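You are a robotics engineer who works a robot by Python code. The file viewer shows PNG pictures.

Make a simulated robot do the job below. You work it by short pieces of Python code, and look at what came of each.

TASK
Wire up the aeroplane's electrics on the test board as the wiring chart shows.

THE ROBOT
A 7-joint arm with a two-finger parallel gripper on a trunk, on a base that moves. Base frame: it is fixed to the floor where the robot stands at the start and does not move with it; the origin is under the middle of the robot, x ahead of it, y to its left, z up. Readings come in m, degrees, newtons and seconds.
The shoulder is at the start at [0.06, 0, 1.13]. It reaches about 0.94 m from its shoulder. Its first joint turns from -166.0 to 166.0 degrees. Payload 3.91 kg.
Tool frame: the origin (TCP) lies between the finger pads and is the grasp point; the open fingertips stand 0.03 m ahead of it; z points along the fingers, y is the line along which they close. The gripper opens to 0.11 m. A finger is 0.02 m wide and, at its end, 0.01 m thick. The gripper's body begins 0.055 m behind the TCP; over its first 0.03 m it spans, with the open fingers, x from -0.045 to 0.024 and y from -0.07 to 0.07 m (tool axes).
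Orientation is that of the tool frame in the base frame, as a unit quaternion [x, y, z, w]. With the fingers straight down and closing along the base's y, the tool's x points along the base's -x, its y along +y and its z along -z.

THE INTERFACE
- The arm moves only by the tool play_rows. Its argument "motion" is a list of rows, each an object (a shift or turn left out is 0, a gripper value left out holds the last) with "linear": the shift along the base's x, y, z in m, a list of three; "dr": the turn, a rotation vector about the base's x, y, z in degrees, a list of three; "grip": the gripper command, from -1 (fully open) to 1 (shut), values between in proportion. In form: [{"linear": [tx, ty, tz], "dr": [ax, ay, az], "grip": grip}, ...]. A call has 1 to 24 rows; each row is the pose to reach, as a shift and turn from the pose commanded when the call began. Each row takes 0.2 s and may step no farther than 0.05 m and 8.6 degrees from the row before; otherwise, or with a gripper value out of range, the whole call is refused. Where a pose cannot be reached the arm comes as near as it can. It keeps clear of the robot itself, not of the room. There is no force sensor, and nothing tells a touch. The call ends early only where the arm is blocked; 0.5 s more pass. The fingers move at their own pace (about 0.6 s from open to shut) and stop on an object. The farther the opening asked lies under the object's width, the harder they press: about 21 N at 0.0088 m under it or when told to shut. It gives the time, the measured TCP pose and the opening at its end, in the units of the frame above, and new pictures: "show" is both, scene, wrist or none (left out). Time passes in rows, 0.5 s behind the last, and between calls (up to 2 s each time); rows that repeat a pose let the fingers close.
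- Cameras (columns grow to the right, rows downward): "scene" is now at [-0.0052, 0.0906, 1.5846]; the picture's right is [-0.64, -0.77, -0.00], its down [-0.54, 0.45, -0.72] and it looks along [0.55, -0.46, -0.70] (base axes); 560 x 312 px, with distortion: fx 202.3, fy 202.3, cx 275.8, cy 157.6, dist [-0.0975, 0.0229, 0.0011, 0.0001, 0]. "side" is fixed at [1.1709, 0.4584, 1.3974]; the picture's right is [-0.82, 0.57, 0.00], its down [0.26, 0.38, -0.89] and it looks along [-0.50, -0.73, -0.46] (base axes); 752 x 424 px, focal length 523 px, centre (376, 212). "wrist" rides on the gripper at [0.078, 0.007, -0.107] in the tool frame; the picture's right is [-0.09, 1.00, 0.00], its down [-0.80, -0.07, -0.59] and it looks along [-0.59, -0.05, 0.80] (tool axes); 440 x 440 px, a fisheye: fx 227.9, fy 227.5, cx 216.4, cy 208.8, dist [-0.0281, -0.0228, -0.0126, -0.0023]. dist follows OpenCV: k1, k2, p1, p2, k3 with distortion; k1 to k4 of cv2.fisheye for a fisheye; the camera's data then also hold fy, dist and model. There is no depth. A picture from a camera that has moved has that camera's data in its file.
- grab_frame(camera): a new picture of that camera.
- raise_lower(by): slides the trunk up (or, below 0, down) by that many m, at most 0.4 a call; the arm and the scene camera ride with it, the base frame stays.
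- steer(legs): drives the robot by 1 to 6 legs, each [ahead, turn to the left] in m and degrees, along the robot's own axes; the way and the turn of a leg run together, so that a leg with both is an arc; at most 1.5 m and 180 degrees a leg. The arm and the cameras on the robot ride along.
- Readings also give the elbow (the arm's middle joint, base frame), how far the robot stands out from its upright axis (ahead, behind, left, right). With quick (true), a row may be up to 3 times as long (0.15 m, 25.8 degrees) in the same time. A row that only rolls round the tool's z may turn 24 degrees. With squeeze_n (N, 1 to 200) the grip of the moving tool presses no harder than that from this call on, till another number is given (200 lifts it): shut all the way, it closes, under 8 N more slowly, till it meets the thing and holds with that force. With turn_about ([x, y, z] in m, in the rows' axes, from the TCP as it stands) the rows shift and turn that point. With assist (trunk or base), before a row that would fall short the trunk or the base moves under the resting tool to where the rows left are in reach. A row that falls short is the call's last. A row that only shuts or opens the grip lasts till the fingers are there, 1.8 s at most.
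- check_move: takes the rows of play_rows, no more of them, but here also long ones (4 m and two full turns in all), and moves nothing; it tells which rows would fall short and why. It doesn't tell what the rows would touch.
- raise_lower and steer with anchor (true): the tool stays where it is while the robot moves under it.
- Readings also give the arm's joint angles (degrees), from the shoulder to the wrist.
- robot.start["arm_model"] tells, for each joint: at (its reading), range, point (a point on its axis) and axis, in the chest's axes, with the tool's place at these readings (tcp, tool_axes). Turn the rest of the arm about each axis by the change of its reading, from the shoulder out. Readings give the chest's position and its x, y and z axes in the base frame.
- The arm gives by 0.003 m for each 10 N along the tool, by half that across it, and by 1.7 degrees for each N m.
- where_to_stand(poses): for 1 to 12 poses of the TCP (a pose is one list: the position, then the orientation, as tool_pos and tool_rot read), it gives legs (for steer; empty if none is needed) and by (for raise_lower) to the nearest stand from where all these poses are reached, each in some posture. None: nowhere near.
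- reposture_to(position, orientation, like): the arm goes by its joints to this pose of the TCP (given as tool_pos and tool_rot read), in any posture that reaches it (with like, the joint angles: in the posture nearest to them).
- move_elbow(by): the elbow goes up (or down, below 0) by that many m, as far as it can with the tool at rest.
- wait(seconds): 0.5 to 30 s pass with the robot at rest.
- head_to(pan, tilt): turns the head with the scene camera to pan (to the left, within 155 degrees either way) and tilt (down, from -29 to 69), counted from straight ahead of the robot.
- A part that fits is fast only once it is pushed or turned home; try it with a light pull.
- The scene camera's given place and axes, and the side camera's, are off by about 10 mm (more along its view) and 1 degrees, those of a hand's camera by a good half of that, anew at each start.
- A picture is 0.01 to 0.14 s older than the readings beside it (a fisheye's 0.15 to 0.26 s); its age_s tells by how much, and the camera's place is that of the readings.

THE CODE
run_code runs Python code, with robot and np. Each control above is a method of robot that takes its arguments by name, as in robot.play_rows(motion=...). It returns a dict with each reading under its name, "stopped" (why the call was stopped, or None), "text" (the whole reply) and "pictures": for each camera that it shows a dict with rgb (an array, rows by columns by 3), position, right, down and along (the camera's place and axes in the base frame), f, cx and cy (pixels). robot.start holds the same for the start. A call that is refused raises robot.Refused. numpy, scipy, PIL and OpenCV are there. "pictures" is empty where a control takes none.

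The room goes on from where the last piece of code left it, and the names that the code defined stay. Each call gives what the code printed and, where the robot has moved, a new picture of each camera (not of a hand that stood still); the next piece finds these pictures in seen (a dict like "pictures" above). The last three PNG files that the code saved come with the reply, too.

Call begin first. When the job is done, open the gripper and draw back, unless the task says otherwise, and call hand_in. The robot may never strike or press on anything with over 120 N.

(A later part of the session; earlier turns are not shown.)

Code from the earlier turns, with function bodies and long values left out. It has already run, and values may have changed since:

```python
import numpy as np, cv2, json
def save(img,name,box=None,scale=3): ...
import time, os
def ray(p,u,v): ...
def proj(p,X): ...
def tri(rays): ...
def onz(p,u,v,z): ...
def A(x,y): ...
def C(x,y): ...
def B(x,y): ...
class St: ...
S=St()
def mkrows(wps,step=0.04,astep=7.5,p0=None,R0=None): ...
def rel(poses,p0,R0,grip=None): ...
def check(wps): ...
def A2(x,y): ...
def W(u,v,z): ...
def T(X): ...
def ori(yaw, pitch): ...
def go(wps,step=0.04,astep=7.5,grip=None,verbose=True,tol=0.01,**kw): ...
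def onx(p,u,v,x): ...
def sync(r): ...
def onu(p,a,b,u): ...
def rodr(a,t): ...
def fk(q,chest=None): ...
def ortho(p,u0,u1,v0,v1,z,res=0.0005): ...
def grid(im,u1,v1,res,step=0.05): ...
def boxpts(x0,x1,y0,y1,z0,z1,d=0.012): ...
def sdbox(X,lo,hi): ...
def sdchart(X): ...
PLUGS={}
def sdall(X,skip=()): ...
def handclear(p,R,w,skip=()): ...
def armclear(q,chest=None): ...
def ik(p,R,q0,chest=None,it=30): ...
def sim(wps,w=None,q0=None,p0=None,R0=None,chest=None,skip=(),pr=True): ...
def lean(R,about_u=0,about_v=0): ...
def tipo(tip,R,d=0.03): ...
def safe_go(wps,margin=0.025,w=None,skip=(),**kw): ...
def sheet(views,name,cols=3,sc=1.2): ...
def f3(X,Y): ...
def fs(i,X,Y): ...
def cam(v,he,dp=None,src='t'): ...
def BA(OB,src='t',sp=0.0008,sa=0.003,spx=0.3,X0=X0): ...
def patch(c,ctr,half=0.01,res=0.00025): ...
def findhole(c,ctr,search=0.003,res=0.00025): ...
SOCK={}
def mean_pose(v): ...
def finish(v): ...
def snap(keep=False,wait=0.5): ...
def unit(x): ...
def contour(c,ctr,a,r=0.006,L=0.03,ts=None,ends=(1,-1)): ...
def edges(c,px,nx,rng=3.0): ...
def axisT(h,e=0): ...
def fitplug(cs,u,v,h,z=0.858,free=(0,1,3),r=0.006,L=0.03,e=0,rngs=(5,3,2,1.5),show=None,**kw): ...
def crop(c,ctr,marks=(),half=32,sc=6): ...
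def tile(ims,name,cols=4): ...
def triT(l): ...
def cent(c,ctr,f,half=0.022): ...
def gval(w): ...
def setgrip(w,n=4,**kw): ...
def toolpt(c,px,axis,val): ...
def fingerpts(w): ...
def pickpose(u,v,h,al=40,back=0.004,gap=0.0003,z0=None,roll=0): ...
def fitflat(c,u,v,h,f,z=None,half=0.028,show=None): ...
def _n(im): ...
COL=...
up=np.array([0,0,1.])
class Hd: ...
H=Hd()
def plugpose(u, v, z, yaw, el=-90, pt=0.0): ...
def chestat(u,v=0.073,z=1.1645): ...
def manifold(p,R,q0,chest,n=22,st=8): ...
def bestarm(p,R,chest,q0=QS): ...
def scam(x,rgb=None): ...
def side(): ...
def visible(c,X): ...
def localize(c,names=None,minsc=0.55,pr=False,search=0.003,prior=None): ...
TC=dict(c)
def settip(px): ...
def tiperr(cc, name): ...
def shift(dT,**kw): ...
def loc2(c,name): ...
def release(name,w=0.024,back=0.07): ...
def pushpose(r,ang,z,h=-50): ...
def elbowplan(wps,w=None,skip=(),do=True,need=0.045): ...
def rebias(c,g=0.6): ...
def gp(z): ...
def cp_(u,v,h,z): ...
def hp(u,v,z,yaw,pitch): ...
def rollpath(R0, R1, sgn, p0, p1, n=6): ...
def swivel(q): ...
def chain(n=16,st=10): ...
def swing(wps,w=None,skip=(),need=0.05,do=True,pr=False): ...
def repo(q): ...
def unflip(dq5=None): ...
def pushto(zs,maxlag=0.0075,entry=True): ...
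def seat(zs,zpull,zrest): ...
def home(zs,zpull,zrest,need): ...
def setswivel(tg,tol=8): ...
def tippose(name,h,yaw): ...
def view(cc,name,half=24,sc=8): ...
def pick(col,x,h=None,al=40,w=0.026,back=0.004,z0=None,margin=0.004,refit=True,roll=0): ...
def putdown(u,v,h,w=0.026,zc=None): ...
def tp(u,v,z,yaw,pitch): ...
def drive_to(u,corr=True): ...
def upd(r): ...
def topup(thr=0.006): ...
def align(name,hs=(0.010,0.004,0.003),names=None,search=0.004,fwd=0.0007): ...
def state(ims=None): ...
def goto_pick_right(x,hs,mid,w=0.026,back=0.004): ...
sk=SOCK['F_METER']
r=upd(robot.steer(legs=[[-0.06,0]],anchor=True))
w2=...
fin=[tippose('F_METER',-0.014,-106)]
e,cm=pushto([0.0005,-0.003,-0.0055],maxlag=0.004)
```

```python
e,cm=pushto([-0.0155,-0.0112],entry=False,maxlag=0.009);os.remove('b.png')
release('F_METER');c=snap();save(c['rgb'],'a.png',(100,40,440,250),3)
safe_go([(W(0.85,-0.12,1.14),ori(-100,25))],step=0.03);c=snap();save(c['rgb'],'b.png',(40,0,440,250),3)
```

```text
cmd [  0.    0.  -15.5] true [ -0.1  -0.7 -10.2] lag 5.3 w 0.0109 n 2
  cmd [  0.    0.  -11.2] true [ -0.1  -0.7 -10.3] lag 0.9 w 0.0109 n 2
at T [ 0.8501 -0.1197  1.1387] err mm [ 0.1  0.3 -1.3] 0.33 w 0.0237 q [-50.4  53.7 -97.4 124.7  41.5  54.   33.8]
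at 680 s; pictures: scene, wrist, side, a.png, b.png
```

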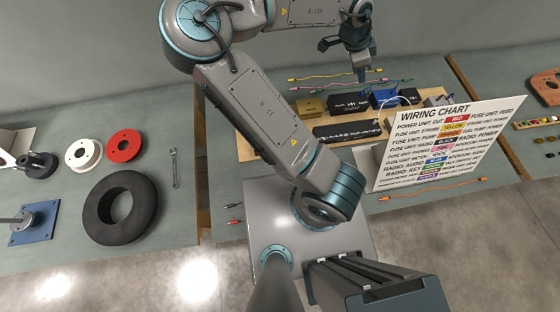

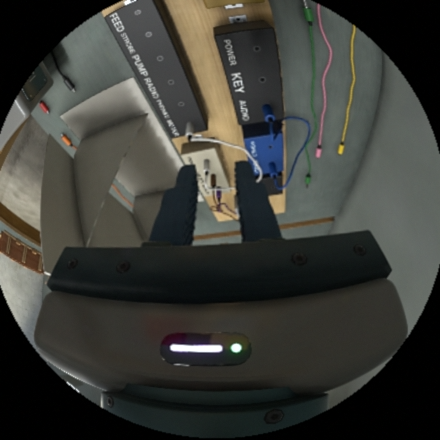

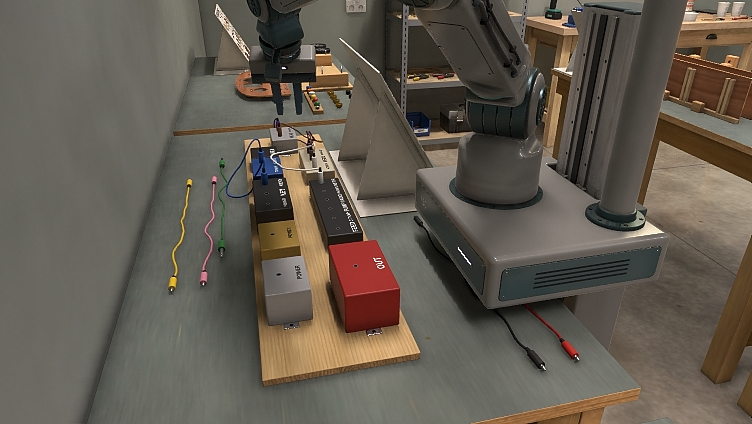

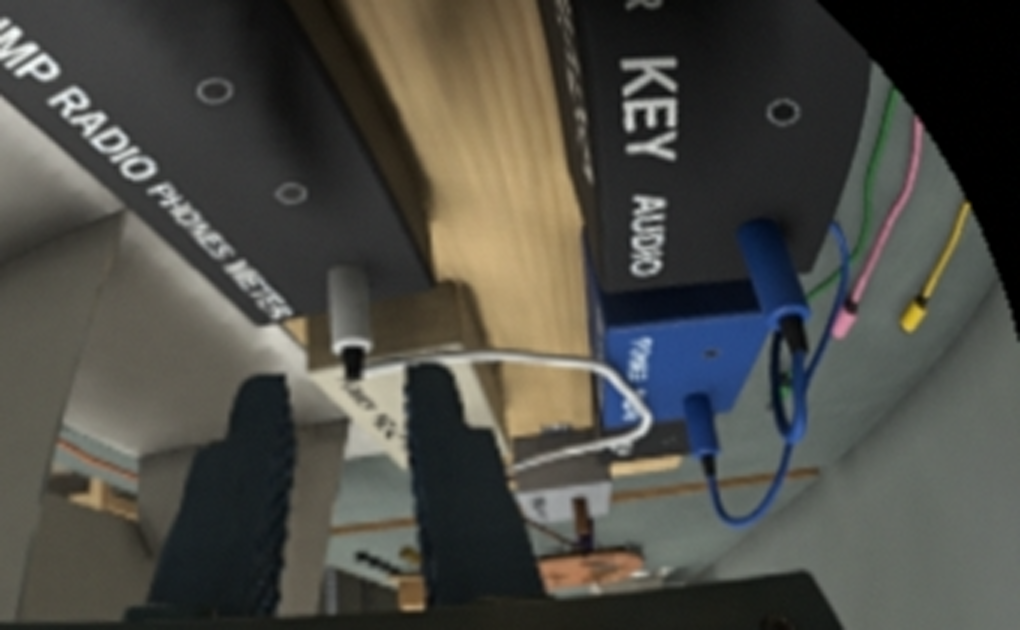

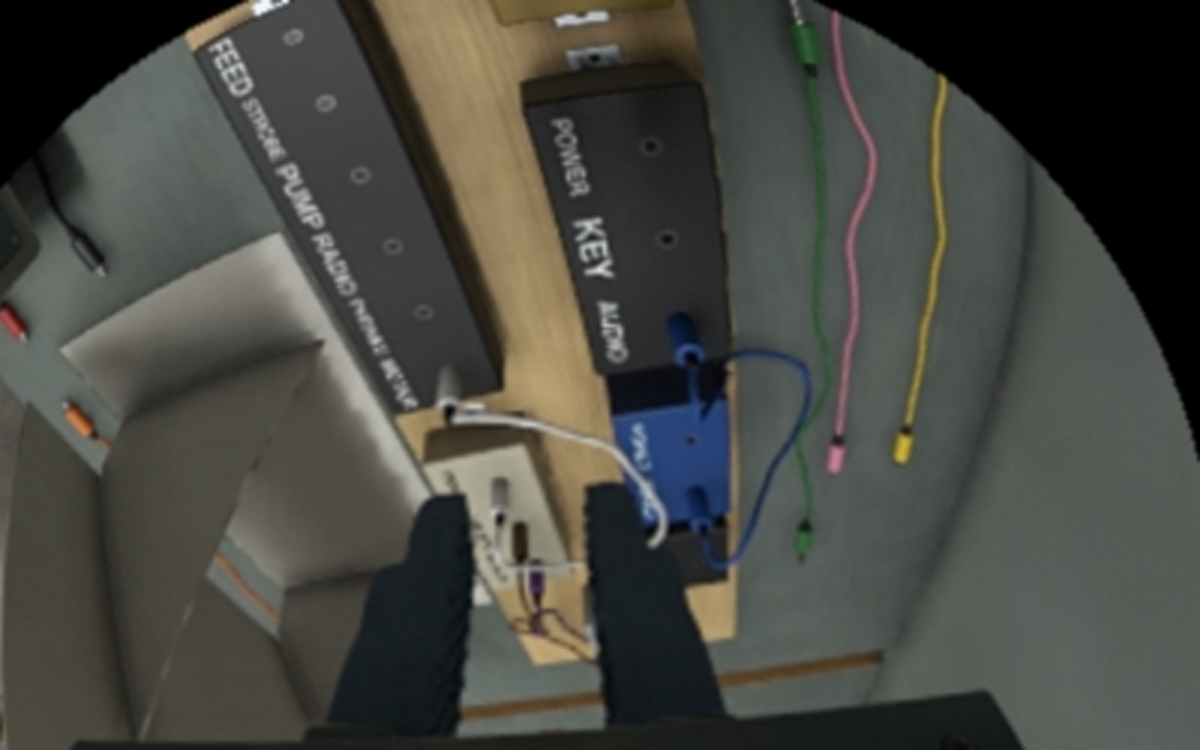

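```python
topup(0.003)
pp,pR=pickpose(1.035,0.027,90);wps=[(W(0.98,-0.02,1.12),ori(-90,-15)),(pp+0.07*up,pR),(pp,pR)]
b=swing(wps,w=0.024,need=0.04);sim(wps)
if safe_go(wps[:2],step=0.03):
    c=snap();rebias(c);x,sc=fitflat(c,1.035,0.027,90,COL['pink']);print(x,sc)
    pick('pink',x,w=0.024,back=0.0045)
```

```text
elbow ok (0.068, 'wall') [ -2.  72. -40.  85.  80.  91.  20.]
sim: ikerr 0.0 q [ -2.  72. -40.  85.  80.  91.  20.] {'finger': (0.0003, 'table'), 'body': (0.0281, 'table'), 'cam': (0.098, 'wall'), 'wrist': (0.06, 'wall'), 'arm': (0.068, 'wall')}
at T [1.0353 0.007  0.9596] err mm [0.3 0.5 2.4] 0.48 w 0.0237 q [ -4.2  64.5 -42.8  88.1  77.   95.   23.2]
[ 1.034   0.0267 88.5   ] 0.66
fit [ 1.0348  0.0267 90.    ] 0.64
at pick: off [ 0.2 -0.7 -0.6]
width 0.0104
in hand [-0.0025 -0.0005  0.0301] heading off -1.5 0.76
tip px [[214.4353 150.8514]] (crop: col=171+x/5, row=120+y/5)
at 692 s; pictures: scene, wrist, side, a.png
```

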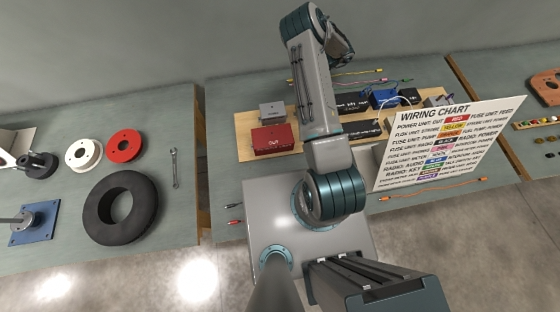

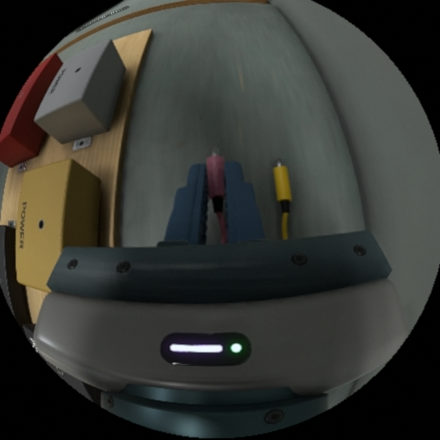

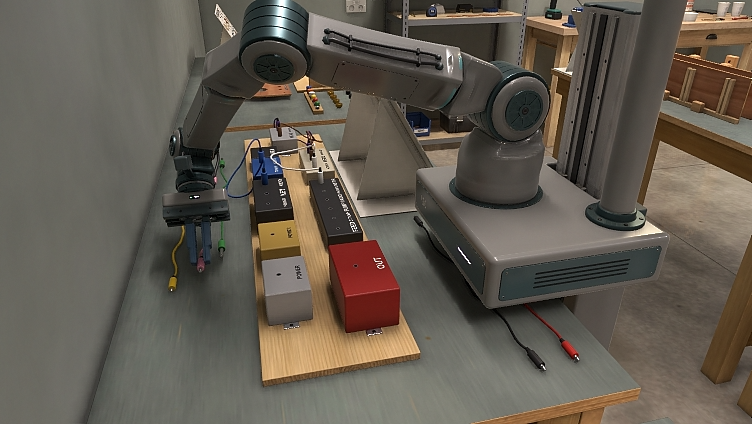

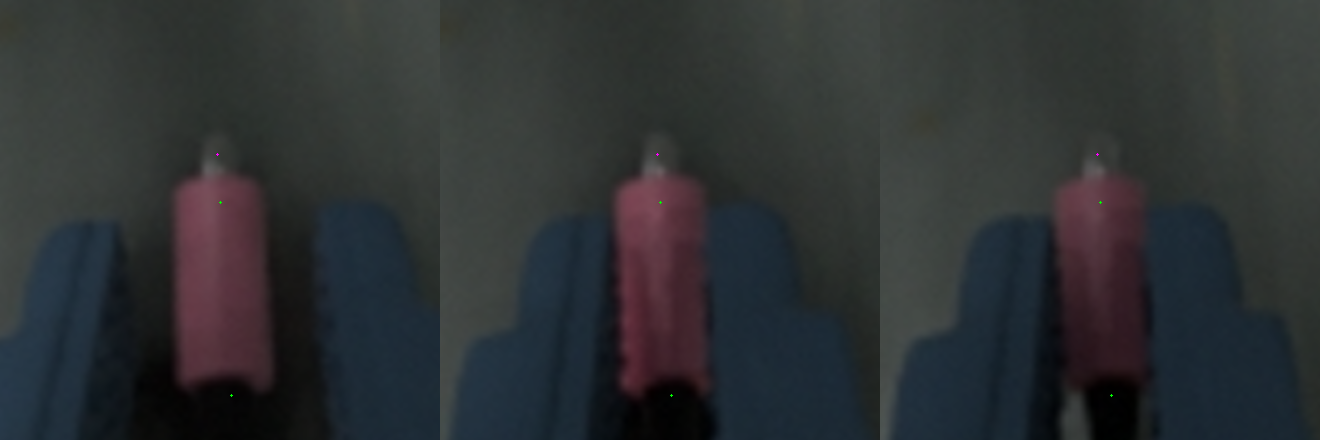

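```python
import inspect
settip((214.6,146.5)); H.c=H.tip-0.022*H.a
print(H.tip,H.c,H.a)
print(T(S.p),S.q,S.w)
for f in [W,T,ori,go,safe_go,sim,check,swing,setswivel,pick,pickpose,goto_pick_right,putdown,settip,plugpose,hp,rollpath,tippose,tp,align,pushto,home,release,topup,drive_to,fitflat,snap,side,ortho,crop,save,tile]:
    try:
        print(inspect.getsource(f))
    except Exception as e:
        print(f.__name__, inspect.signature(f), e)
```

```text
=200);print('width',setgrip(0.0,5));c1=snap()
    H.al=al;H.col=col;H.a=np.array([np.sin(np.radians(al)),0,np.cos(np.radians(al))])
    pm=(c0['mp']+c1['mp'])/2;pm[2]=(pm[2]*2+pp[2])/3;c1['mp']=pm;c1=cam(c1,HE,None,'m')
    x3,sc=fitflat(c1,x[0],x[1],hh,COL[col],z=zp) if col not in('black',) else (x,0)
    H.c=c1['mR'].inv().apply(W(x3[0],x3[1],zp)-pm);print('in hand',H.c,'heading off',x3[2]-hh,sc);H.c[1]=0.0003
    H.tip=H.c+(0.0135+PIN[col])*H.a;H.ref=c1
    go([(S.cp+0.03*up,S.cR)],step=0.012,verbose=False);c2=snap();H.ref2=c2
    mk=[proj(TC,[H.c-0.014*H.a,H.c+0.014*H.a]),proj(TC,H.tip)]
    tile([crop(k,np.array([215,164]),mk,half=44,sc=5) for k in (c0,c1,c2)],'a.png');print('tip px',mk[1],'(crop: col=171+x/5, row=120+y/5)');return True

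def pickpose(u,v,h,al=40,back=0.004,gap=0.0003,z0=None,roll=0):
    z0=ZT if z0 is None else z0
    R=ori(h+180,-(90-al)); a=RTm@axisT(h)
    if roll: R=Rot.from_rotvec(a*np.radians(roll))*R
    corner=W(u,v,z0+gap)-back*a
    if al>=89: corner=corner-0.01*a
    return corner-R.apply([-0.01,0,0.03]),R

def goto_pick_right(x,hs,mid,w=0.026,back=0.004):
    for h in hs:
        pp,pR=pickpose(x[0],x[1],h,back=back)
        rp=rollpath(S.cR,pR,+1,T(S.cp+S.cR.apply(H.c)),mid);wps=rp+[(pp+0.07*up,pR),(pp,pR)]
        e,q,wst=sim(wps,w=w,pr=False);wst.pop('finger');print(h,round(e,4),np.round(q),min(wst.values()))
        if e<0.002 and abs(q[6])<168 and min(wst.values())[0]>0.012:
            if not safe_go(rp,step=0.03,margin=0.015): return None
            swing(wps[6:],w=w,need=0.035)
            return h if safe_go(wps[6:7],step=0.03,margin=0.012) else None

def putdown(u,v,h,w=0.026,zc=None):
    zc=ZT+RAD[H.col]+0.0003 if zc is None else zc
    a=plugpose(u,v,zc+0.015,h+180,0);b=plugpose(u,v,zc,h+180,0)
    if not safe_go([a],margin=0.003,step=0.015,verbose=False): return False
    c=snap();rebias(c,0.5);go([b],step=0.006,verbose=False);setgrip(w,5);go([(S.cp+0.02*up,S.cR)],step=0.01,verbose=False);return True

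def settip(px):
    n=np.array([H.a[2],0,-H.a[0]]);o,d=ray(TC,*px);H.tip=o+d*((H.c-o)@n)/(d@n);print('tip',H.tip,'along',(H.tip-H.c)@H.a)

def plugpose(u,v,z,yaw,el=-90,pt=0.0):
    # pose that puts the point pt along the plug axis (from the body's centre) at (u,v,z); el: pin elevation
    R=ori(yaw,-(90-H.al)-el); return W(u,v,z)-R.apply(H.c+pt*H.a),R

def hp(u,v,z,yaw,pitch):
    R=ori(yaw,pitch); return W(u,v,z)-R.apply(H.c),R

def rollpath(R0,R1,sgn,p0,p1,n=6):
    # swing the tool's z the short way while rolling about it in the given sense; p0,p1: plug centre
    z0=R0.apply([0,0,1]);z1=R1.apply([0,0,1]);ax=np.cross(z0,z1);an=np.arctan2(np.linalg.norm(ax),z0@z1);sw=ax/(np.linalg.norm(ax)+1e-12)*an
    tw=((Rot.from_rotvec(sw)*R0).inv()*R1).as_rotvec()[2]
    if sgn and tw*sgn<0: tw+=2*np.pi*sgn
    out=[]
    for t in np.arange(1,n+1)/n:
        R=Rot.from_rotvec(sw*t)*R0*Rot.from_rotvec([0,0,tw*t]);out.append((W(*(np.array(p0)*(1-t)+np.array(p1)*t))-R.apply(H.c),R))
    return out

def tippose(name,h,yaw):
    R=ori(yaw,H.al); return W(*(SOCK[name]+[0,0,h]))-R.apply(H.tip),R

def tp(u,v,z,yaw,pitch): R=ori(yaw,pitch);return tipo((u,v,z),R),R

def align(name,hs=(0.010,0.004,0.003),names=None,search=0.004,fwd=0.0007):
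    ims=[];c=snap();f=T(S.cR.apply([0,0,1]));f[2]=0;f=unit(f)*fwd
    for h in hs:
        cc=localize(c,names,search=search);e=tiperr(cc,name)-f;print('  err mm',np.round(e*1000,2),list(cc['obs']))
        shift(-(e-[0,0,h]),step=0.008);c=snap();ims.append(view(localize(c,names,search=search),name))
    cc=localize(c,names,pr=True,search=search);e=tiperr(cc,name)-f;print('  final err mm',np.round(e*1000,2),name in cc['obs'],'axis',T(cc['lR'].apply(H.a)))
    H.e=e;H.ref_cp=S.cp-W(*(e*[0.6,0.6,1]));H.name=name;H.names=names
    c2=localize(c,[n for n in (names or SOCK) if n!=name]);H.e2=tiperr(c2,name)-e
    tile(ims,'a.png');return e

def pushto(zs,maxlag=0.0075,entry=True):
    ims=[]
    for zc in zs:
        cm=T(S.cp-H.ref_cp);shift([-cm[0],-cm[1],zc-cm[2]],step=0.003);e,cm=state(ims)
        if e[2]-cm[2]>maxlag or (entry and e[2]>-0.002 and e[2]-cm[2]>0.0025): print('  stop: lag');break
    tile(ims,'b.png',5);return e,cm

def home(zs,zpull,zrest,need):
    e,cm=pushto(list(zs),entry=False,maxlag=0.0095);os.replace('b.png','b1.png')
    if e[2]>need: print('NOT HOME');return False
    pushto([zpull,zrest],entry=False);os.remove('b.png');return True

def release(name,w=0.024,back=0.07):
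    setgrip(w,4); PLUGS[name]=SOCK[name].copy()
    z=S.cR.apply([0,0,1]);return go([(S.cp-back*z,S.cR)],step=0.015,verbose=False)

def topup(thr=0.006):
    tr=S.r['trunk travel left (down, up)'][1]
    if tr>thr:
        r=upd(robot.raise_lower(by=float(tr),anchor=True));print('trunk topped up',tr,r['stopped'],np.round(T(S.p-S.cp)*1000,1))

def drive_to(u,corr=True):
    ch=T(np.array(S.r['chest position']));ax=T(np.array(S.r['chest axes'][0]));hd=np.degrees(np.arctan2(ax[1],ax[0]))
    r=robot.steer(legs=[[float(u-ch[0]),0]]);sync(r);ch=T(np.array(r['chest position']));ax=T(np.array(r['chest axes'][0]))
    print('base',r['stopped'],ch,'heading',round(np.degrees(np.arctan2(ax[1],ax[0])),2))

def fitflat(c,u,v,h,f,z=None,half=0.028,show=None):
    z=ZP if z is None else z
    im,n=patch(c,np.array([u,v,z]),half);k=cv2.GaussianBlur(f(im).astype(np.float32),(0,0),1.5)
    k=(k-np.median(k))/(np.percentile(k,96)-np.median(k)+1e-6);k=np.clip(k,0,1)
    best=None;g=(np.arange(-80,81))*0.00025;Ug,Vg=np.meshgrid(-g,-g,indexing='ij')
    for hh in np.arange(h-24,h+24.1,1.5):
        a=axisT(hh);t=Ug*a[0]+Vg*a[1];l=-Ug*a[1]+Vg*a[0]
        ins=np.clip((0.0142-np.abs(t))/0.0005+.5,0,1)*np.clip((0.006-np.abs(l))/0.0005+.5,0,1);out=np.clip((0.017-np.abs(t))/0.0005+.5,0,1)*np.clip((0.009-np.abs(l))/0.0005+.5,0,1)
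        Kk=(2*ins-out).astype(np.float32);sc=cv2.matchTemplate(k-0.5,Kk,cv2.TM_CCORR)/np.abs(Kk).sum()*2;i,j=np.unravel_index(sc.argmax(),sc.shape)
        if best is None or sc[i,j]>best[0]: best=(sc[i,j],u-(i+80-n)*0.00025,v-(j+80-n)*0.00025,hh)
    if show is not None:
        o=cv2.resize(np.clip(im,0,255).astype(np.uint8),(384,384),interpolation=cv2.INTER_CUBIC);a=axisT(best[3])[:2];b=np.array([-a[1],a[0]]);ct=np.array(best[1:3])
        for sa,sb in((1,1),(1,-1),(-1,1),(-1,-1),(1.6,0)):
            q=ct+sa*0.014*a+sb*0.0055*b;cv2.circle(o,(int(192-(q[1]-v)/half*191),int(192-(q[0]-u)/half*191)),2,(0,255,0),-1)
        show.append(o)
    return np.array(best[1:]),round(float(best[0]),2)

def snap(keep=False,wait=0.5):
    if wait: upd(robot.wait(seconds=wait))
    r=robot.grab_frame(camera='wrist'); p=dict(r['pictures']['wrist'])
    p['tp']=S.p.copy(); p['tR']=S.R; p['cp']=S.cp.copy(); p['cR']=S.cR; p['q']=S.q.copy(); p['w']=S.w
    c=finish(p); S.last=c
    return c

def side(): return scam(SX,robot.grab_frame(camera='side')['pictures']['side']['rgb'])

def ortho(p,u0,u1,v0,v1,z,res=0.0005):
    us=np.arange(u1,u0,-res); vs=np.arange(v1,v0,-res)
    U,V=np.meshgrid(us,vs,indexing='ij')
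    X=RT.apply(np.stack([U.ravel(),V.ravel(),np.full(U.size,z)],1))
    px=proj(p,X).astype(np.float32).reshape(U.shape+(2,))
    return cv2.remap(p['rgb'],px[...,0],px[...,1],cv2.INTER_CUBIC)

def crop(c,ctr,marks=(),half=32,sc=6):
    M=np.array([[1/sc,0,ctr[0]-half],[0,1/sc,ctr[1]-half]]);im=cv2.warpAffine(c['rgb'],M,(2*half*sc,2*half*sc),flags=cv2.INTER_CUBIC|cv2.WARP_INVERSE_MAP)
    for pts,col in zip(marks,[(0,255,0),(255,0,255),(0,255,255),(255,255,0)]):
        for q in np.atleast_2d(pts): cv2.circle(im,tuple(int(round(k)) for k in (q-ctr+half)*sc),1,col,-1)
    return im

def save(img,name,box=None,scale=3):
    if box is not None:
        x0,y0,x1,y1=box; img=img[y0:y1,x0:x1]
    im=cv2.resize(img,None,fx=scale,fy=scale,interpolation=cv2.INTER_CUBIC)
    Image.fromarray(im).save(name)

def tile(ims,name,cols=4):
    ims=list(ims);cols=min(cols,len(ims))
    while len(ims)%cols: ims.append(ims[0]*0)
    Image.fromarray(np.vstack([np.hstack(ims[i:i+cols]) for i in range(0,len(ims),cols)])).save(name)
at 692 s; pictures: none, as the robot has not moved
```

```python
print(H.tip,H.c,H.a)
print(T(S.p),S.q,S.w)
```

```text
[0.0136 0.0006 0.0493] [-0.0005  0.0006  0.0324] [0.6428 0.     0.766 ]
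[1.0346 0.0065 0.918 ] [ -3.   69.2 -41.2  86.5  79.3  93.1  21.1] 0.0104
at 692 s; pictures: none, as the robot has not moved
```

```python
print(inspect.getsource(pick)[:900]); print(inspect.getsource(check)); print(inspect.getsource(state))
print(SOCK); print(list(PLUGS))
r=robot.grab_frame(camera='side');save(r['pictures']['side']['rgb'],'s.png',scale=2)
r=robot.grab_frame(camera='scene');save(r['pictures']['scene']['rgb'],'sc.png',scale=2.5)
r=robot.grab_frame(camera='wrist');save(r['pictures']['wrist']['rgb'],'w.png',scale=2)
```

```text
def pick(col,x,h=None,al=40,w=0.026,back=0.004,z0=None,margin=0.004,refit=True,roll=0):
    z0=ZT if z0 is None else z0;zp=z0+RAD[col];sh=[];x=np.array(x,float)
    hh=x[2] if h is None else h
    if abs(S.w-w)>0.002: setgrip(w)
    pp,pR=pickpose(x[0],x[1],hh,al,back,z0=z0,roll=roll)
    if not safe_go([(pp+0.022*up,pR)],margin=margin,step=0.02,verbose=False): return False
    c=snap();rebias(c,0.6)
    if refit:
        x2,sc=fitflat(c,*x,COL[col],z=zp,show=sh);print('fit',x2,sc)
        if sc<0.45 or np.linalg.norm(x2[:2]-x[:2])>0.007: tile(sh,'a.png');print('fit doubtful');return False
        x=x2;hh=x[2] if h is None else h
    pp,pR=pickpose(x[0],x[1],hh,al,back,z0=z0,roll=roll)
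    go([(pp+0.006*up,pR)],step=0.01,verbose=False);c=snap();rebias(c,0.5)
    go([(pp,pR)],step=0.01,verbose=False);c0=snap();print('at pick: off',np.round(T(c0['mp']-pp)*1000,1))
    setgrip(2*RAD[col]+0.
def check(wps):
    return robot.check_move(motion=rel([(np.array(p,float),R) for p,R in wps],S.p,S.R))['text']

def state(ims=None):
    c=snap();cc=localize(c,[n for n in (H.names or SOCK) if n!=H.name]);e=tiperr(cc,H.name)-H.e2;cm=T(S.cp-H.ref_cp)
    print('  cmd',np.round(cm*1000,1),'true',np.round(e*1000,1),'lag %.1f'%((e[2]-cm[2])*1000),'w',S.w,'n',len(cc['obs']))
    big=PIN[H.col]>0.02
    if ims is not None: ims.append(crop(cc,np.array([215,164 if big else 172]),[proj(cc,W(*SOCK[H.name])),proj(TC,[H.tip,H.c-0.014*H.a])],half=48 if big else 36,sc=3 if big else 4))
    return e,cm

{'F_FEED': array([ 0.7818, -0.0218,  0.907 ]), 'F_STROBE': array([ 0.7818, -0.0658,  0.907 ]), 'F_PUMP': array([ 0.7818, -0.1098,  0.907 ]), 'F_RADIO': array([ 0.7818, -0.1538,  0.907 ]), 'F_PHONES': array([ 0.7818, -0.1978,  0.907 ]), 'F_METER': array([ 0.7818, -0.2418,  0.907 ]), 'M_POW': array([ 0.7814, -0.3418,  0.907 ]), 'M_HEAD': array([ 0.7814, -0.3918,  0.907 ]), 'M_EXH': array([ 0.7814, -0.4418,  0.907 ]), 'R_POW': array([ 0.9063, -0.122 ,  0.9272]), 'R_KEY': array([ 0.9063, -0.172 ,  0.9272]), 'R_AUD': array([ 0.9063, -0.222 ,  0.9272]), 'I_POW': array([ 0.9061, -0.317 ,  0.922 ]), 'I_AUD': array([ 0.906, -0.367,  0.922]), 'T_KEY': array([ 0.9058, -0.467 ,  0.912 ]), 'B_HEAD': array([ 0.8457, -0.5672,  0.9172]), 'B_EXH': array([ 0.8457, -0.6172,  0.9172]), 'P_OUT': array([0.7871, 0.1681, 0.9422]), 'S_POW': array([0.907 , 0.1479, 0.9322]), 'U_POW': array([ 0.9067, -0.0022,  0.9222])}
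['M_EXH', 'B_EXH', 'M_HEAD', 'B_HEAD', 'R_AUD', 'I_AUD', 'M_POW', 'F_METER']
at 692 s; pictures: s.png, sc.png, w.png
```

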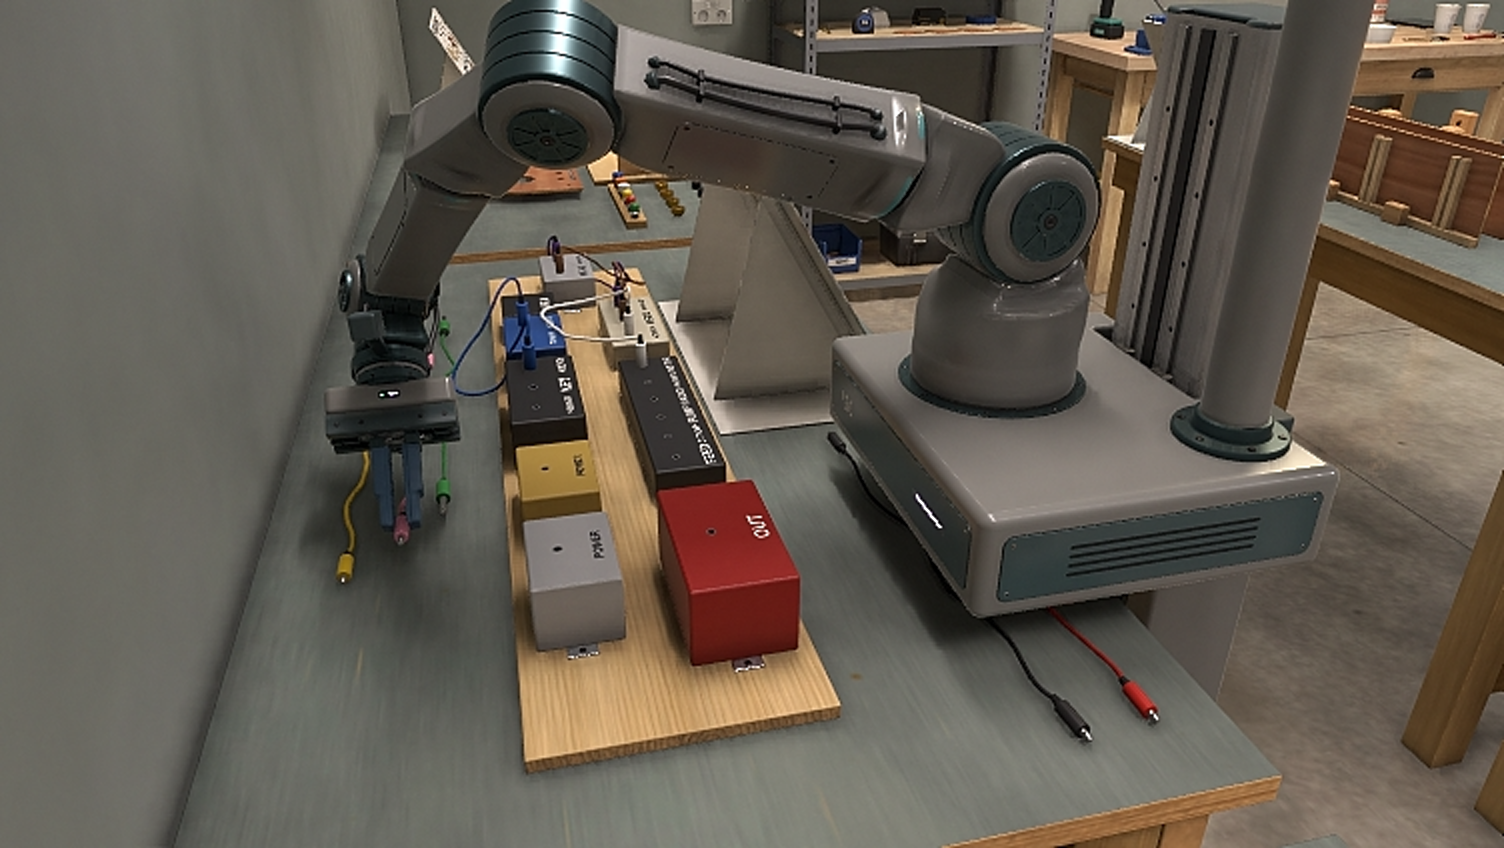

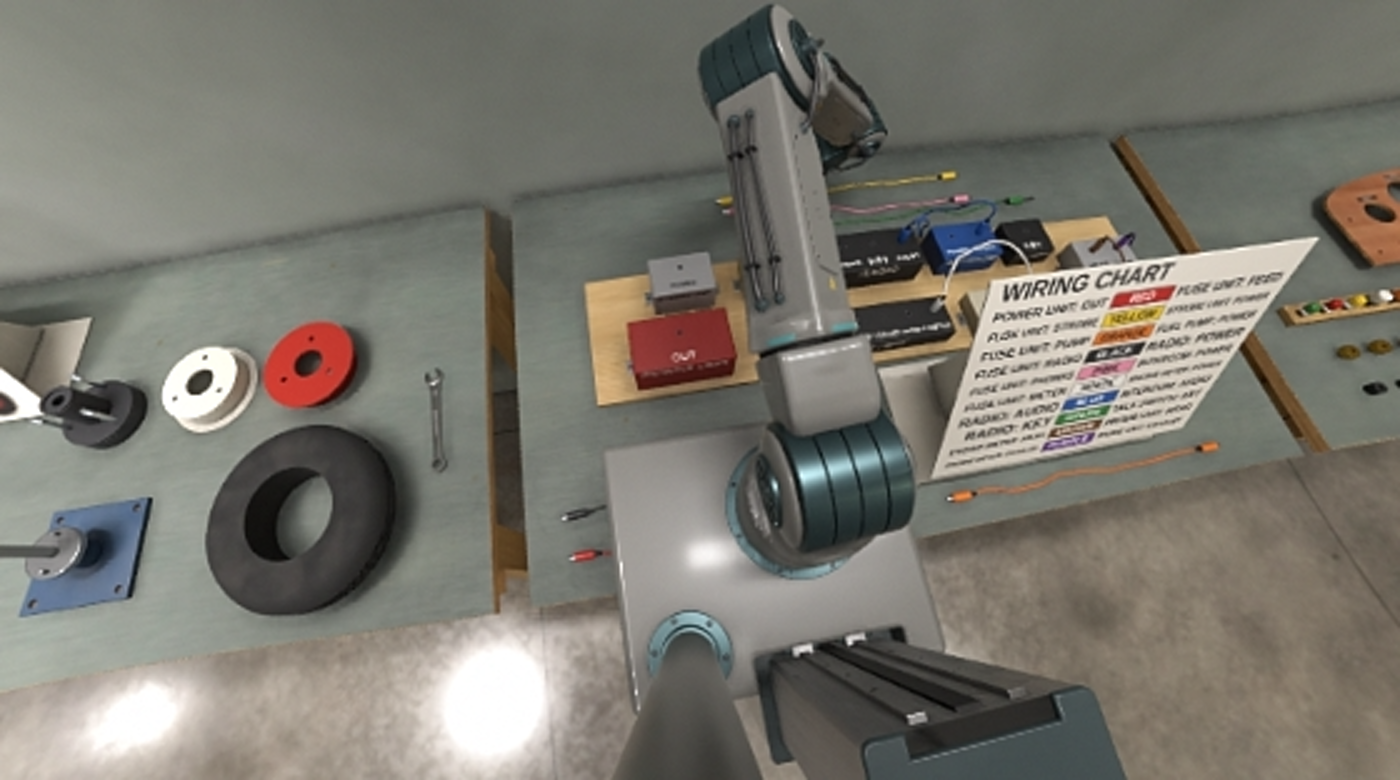

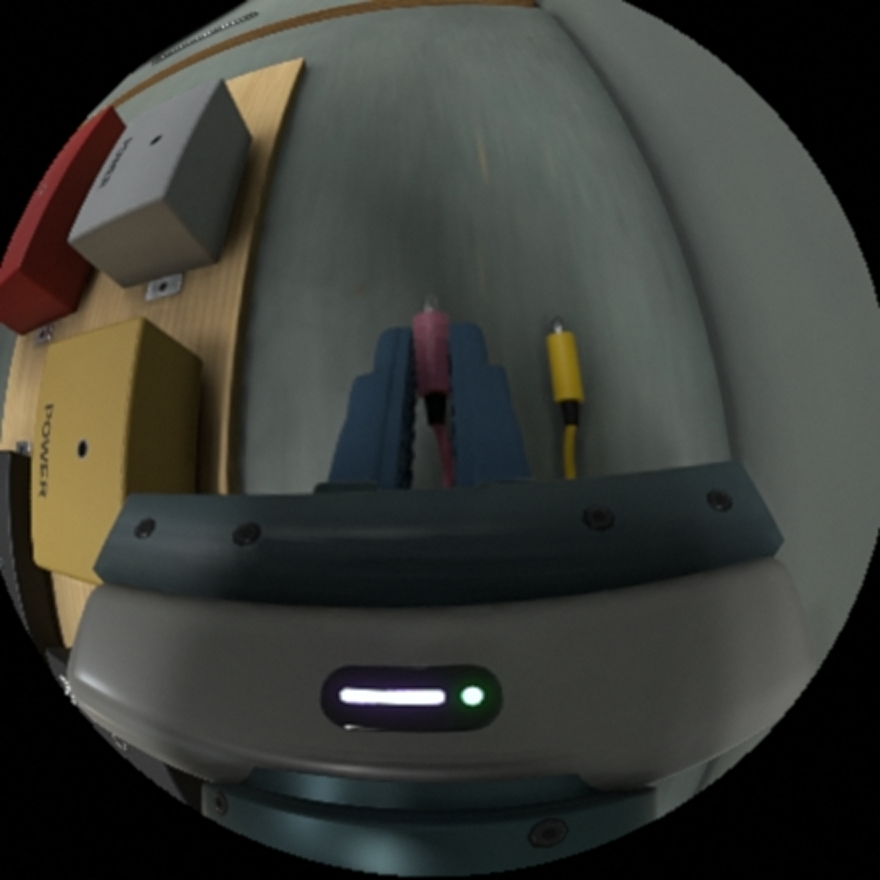

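```python
topup(0.003)
wA=[hp(1.03,0.0,0.95,-90,-45),hp(1.02,-0.07,1.02,-90,-15),hp(0.98,-0.12,1.07,-95,15),hp(0.92,-0.15,1.09,-100,40)]
wB=[hp(0.84,-0.18,1.07,-105,40),tippose('F_PHONES',0.08,-105),tippose('F_PHONES',0.025,-105)]
sim(wA);sim(wA+wB);sim(wA+wB+[tippose('F_PHONES',-0.012,-105)])
print(swivel(S.q))
```

```text
sim: ikerr 0.0 q [-47.  71. -93. 115.  45.  52.  42.] {'finger': (0.0485, 'table'), 'body': (0.0573, 'pump'), 'cam': (0.1, 'wall'), 'wrist': (0.062, 'wall'), 'arm': (0.07, 'wall')}
sim: ikerr 0.0 q [-36.  65. -70. 137.  68.  20.  25.] {'finger': (0.0318, 'plug F_METER'), 'body': (0.0419, 'chart'), 'cam': (0.0643, 'pump'), 'wrist': (0.062, 'wall'), 'arm': (0.07, 'wall')}
sim: ikerr 0.0001 q [-32.  66. -62. 136.  74.  14.  22.] {'finger': (0.0049, 'fuse'), 'body': (0.0382, 'chart'), 'cam': (0.0281, 'pump'), 'wrist': (0.062, 'wall'), 'arm': (0.07, 'wall')}
38.90267444410073
at 692 s; pictures: none, as the robot has not moved
```

```python
ok=safe_go(wA,step=0.025,astep=6)
print(ok,swivel(S.q))
```

```text
at T [ 0.9242 -0.1276  1.1147] err mm [1.1 1.4 0.2] 0.26 w 0.0104 q [-47.1  70.9 -93.7 114.9  45.6  52.8  42. ]
True 76.29487270566159
at 696 s; pictures: scene, wrist, side
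```

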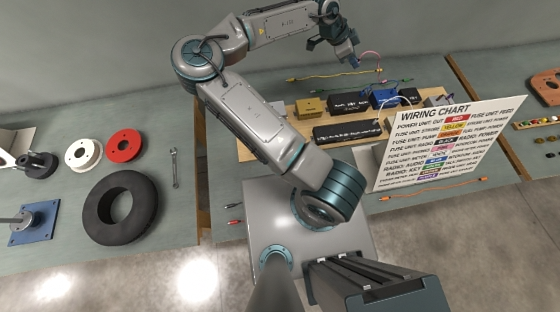

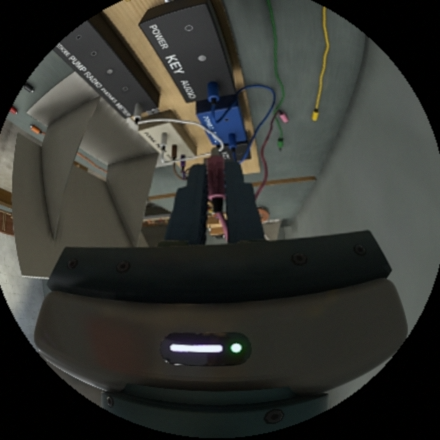

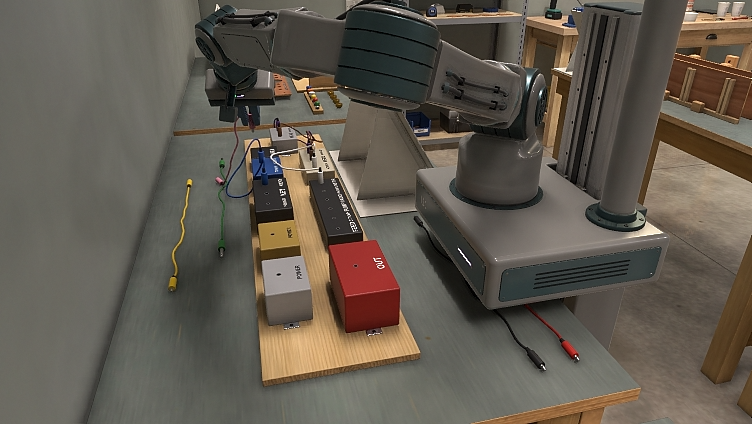

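```python
c=snap();s=side()
save(s['rgb'],'s.png',(160,80,360,260),5)
save(c['rgb'],'w.png',(150,20,350,240),4)
save(ortho(c,0.85,1.15,-0.62,-0.1,0.866,0.0007),'o.png',scale=1.2)
```

```text
at 698 s; pictures: scene, wrist, side, s.png, w.png, o.png
```

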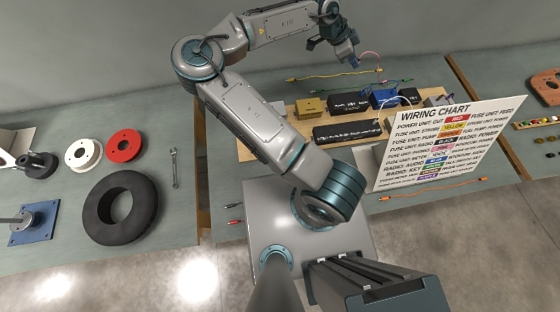

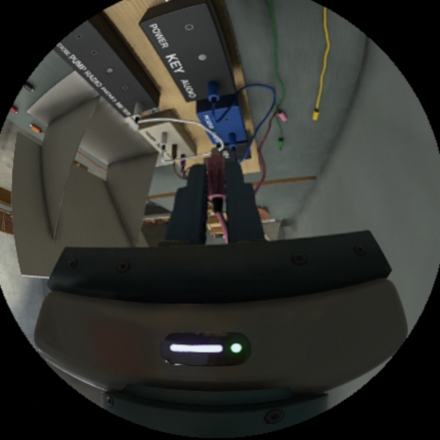

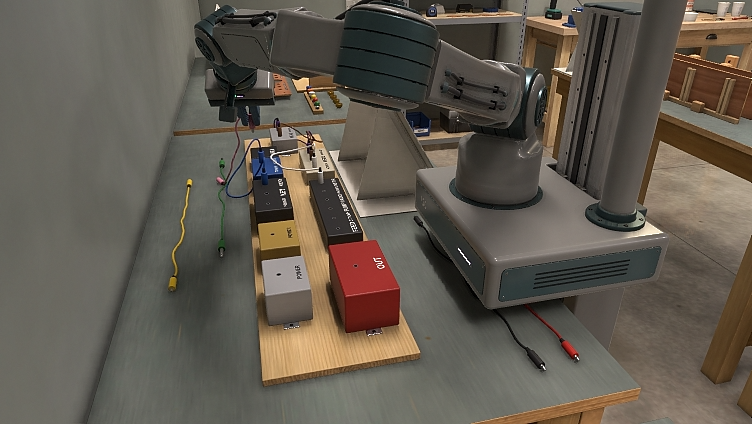

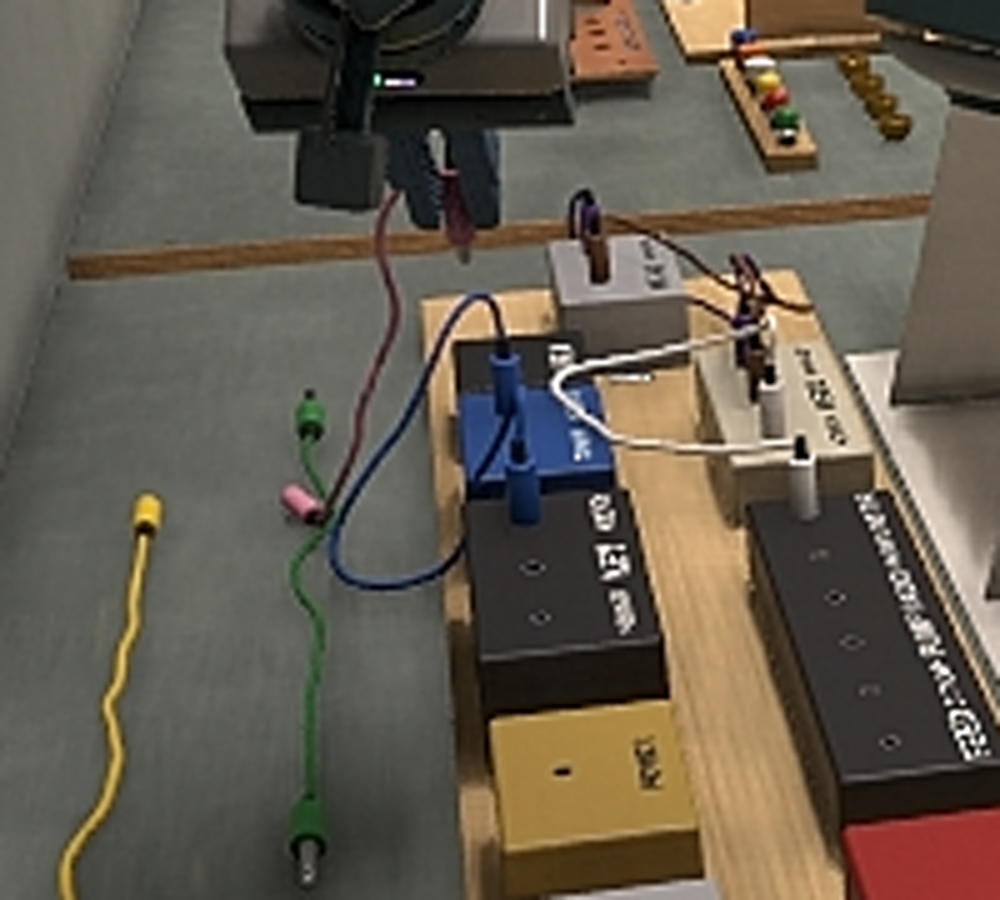

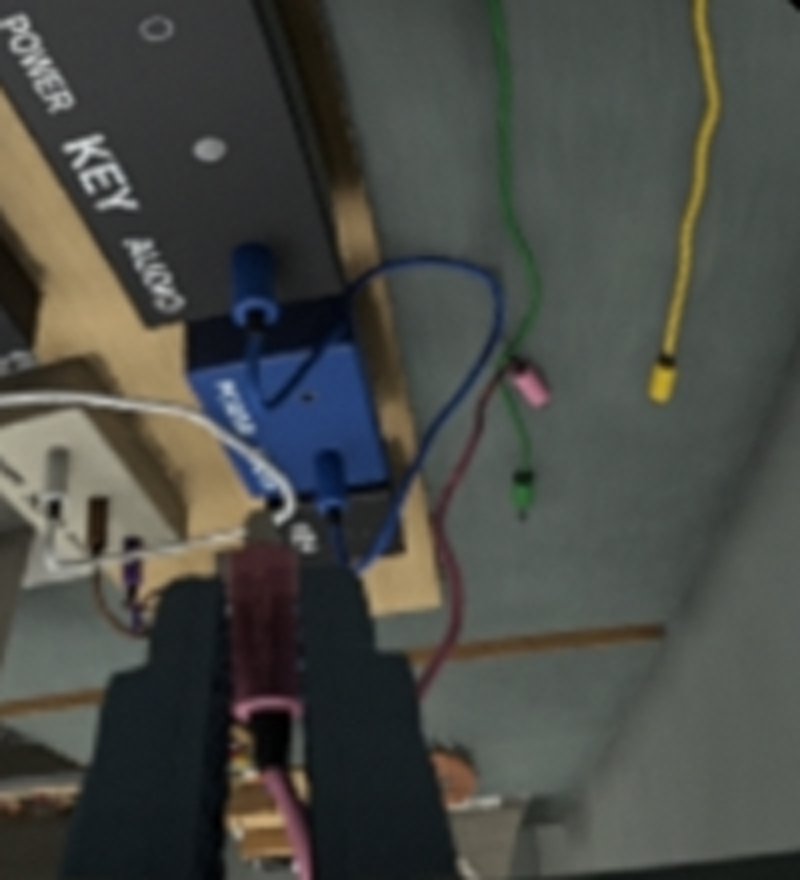

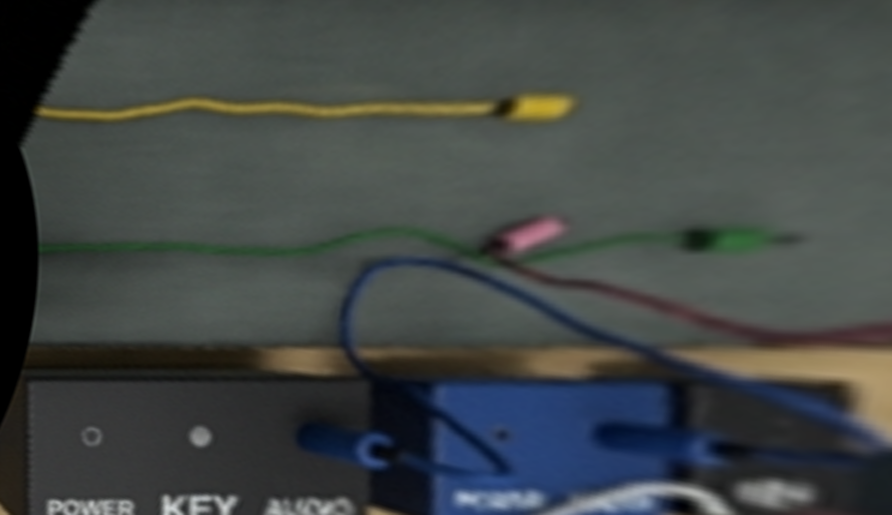

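```python
w1=[hp(1.0,-0.22,1.14,-90,40),hp(1.05,-0.31,1.20,-85,40),hp(1.05,-0.335,1.275,-85,40)]
sim(w1)
if safe_go(w1,step=0.02,astep=6):
    c=snap(wait=1.5);s=side();save(s['rgb'],'s.png',(140,20,360,260),4);save(c['rgb'],'w.png',(120,0,340,220),4)
```

```text
sim: ikerr 0.0 q [-10.  58. -89.  65.  42.  66.  28.] {'finger': (0.0945, 'wall'), 'body': (0.0603, 'wall'), 'cam': (0.0956, 'wall'), 'wrist': (0.0589, 'wall'), 'arm': (0.0669, 'wall')}
at T [ 1.0478 -0.3153  1.2989] err mm [ 0.2 -1.3 -0.6] 0.36 w 0.0104 q [ -9.   57.2 -87.9  64.6  40.5  66.3  29.3]
at 703 s; pictures: scene, wrist, side, s.png, w.png
```

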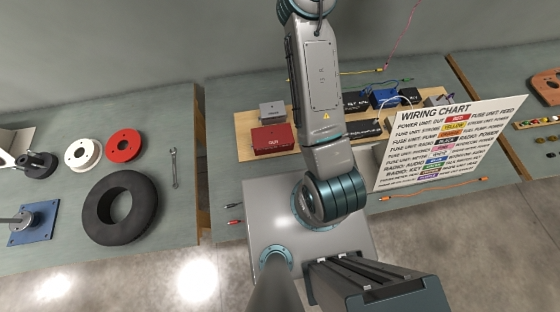

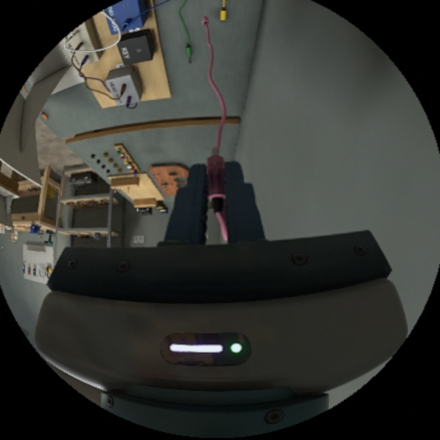

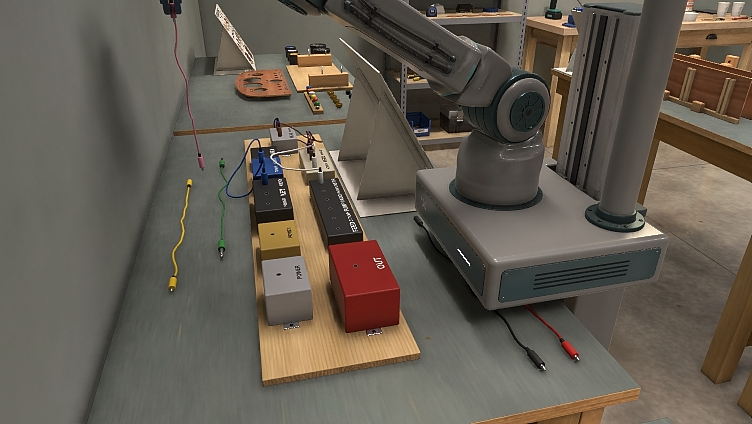

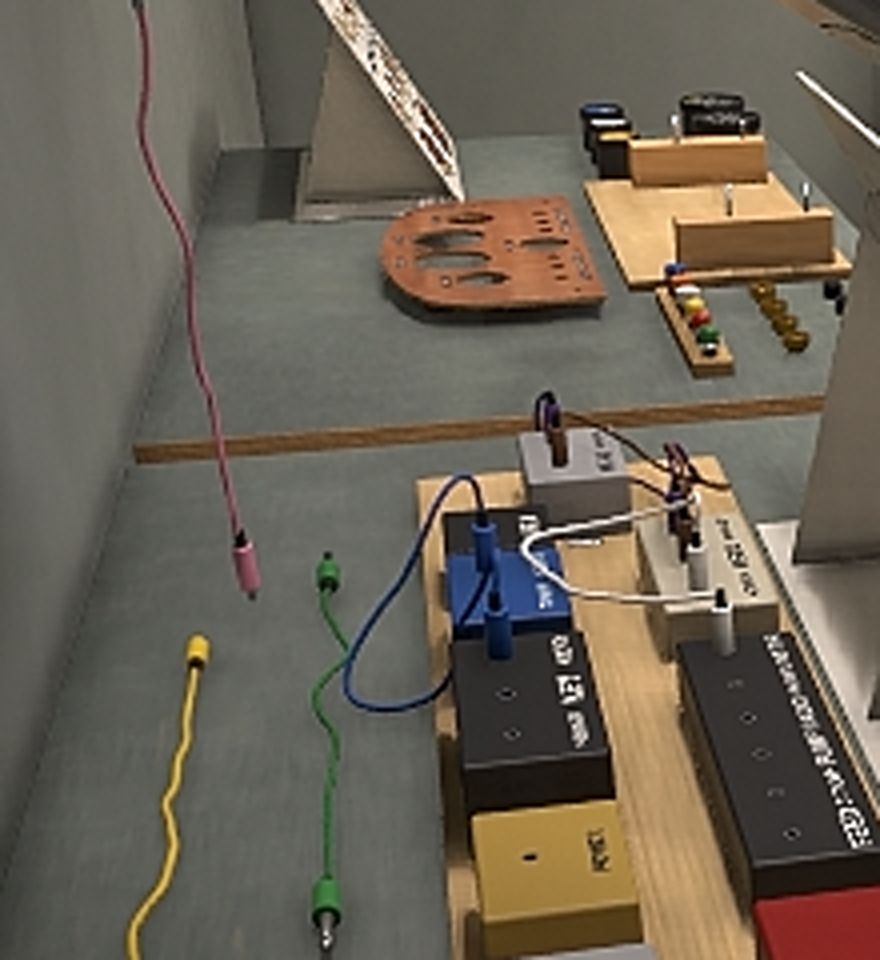

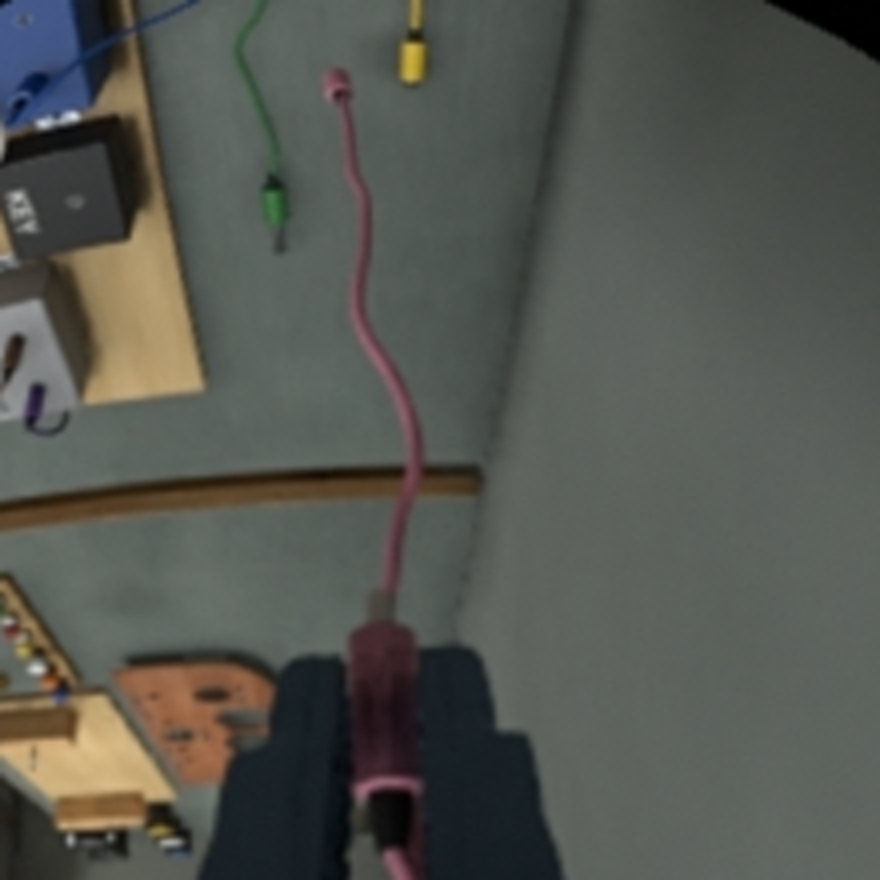

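```python
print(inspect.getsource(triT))
try:
    print(triT([(s,(140+251/4,20+598/4)),(c,(120+333/4,68/4))]))
except Exception as e: print(e)
```

```text
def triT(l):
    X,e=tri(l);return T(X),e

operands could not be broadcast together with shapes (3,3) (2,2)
at 703 s; pictures: none, as the robot has not moved
```

```python
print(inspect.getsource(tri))
print(triT([(s,140+251/4,20+598/4),(c,120+333/4,68/4)]))
```

```text
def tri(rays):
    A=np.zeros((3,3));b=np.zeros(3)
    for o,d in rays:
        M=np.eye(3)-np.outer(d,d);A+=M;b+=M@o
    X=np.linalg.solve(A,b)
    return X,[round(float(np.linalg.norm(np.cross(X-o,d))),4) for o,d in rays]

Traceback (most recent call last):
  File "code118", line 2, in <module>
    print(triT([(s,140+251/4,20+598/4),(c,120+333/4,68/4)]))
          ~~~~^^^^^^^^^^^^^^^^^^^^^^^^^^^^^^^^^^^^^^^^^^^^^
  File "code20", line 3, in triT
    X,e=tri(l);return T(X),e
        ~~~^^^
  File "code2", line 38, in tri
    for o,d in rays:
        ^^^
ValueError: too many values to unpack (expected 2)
at 703 s; pictures: none, as the robot has not moved
```

```python
print(triT([ray(s,140+251/4,20+598/4),ray(c,120+333/4,68/4)]))
```

```text
(array([ 1.0468, -0.402 ,  0.9024]), [0.0014, 0.0014])
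at 703 s; pictures: none, as the robot has not moved
```

```python
w2=[hp(1.057,-0.335,1.234,-85,40),hp(1.057,-0.27,1.218,-85,40),hp(1.055,-0.20,1.17,-85,40),hp(1.03,-0.15,1.10,-88,40),hp(0.95,-0.15,1.06,-95,40)]
sim(w2)
if safe_go(w2,step=0.015,astep=6):
    c=snap();s=side();save(s['rgb'],'s.png',(160,80,360,260),4);save(ortho(c,0.85,1.15,-0.62,-0.1,0.866,0.0007),'o.png',scale=1.2)
```

```text
sim: ikerr 0.0 q [-45.  70. -88. 113.  47.  47.  41.] {'finger': (0.0875, 'wall'), 'body': (0.0533, 'wall'), 'cam': (0.0886, 'wall'), 'wrist': (0.0519, 'wall'), 'arm': (0.0599, 'wall')}
at T [ 0.9522 -0.1282  1.0839] err mm [ 0.9  0.6 -0.6] 0.19 w 0.0104 q [-45.5  71.8 -88.3 112.8  48.5  48.2  40.7]
at 712 s; pictures: scene, wrist, side, s.png, o.png
```

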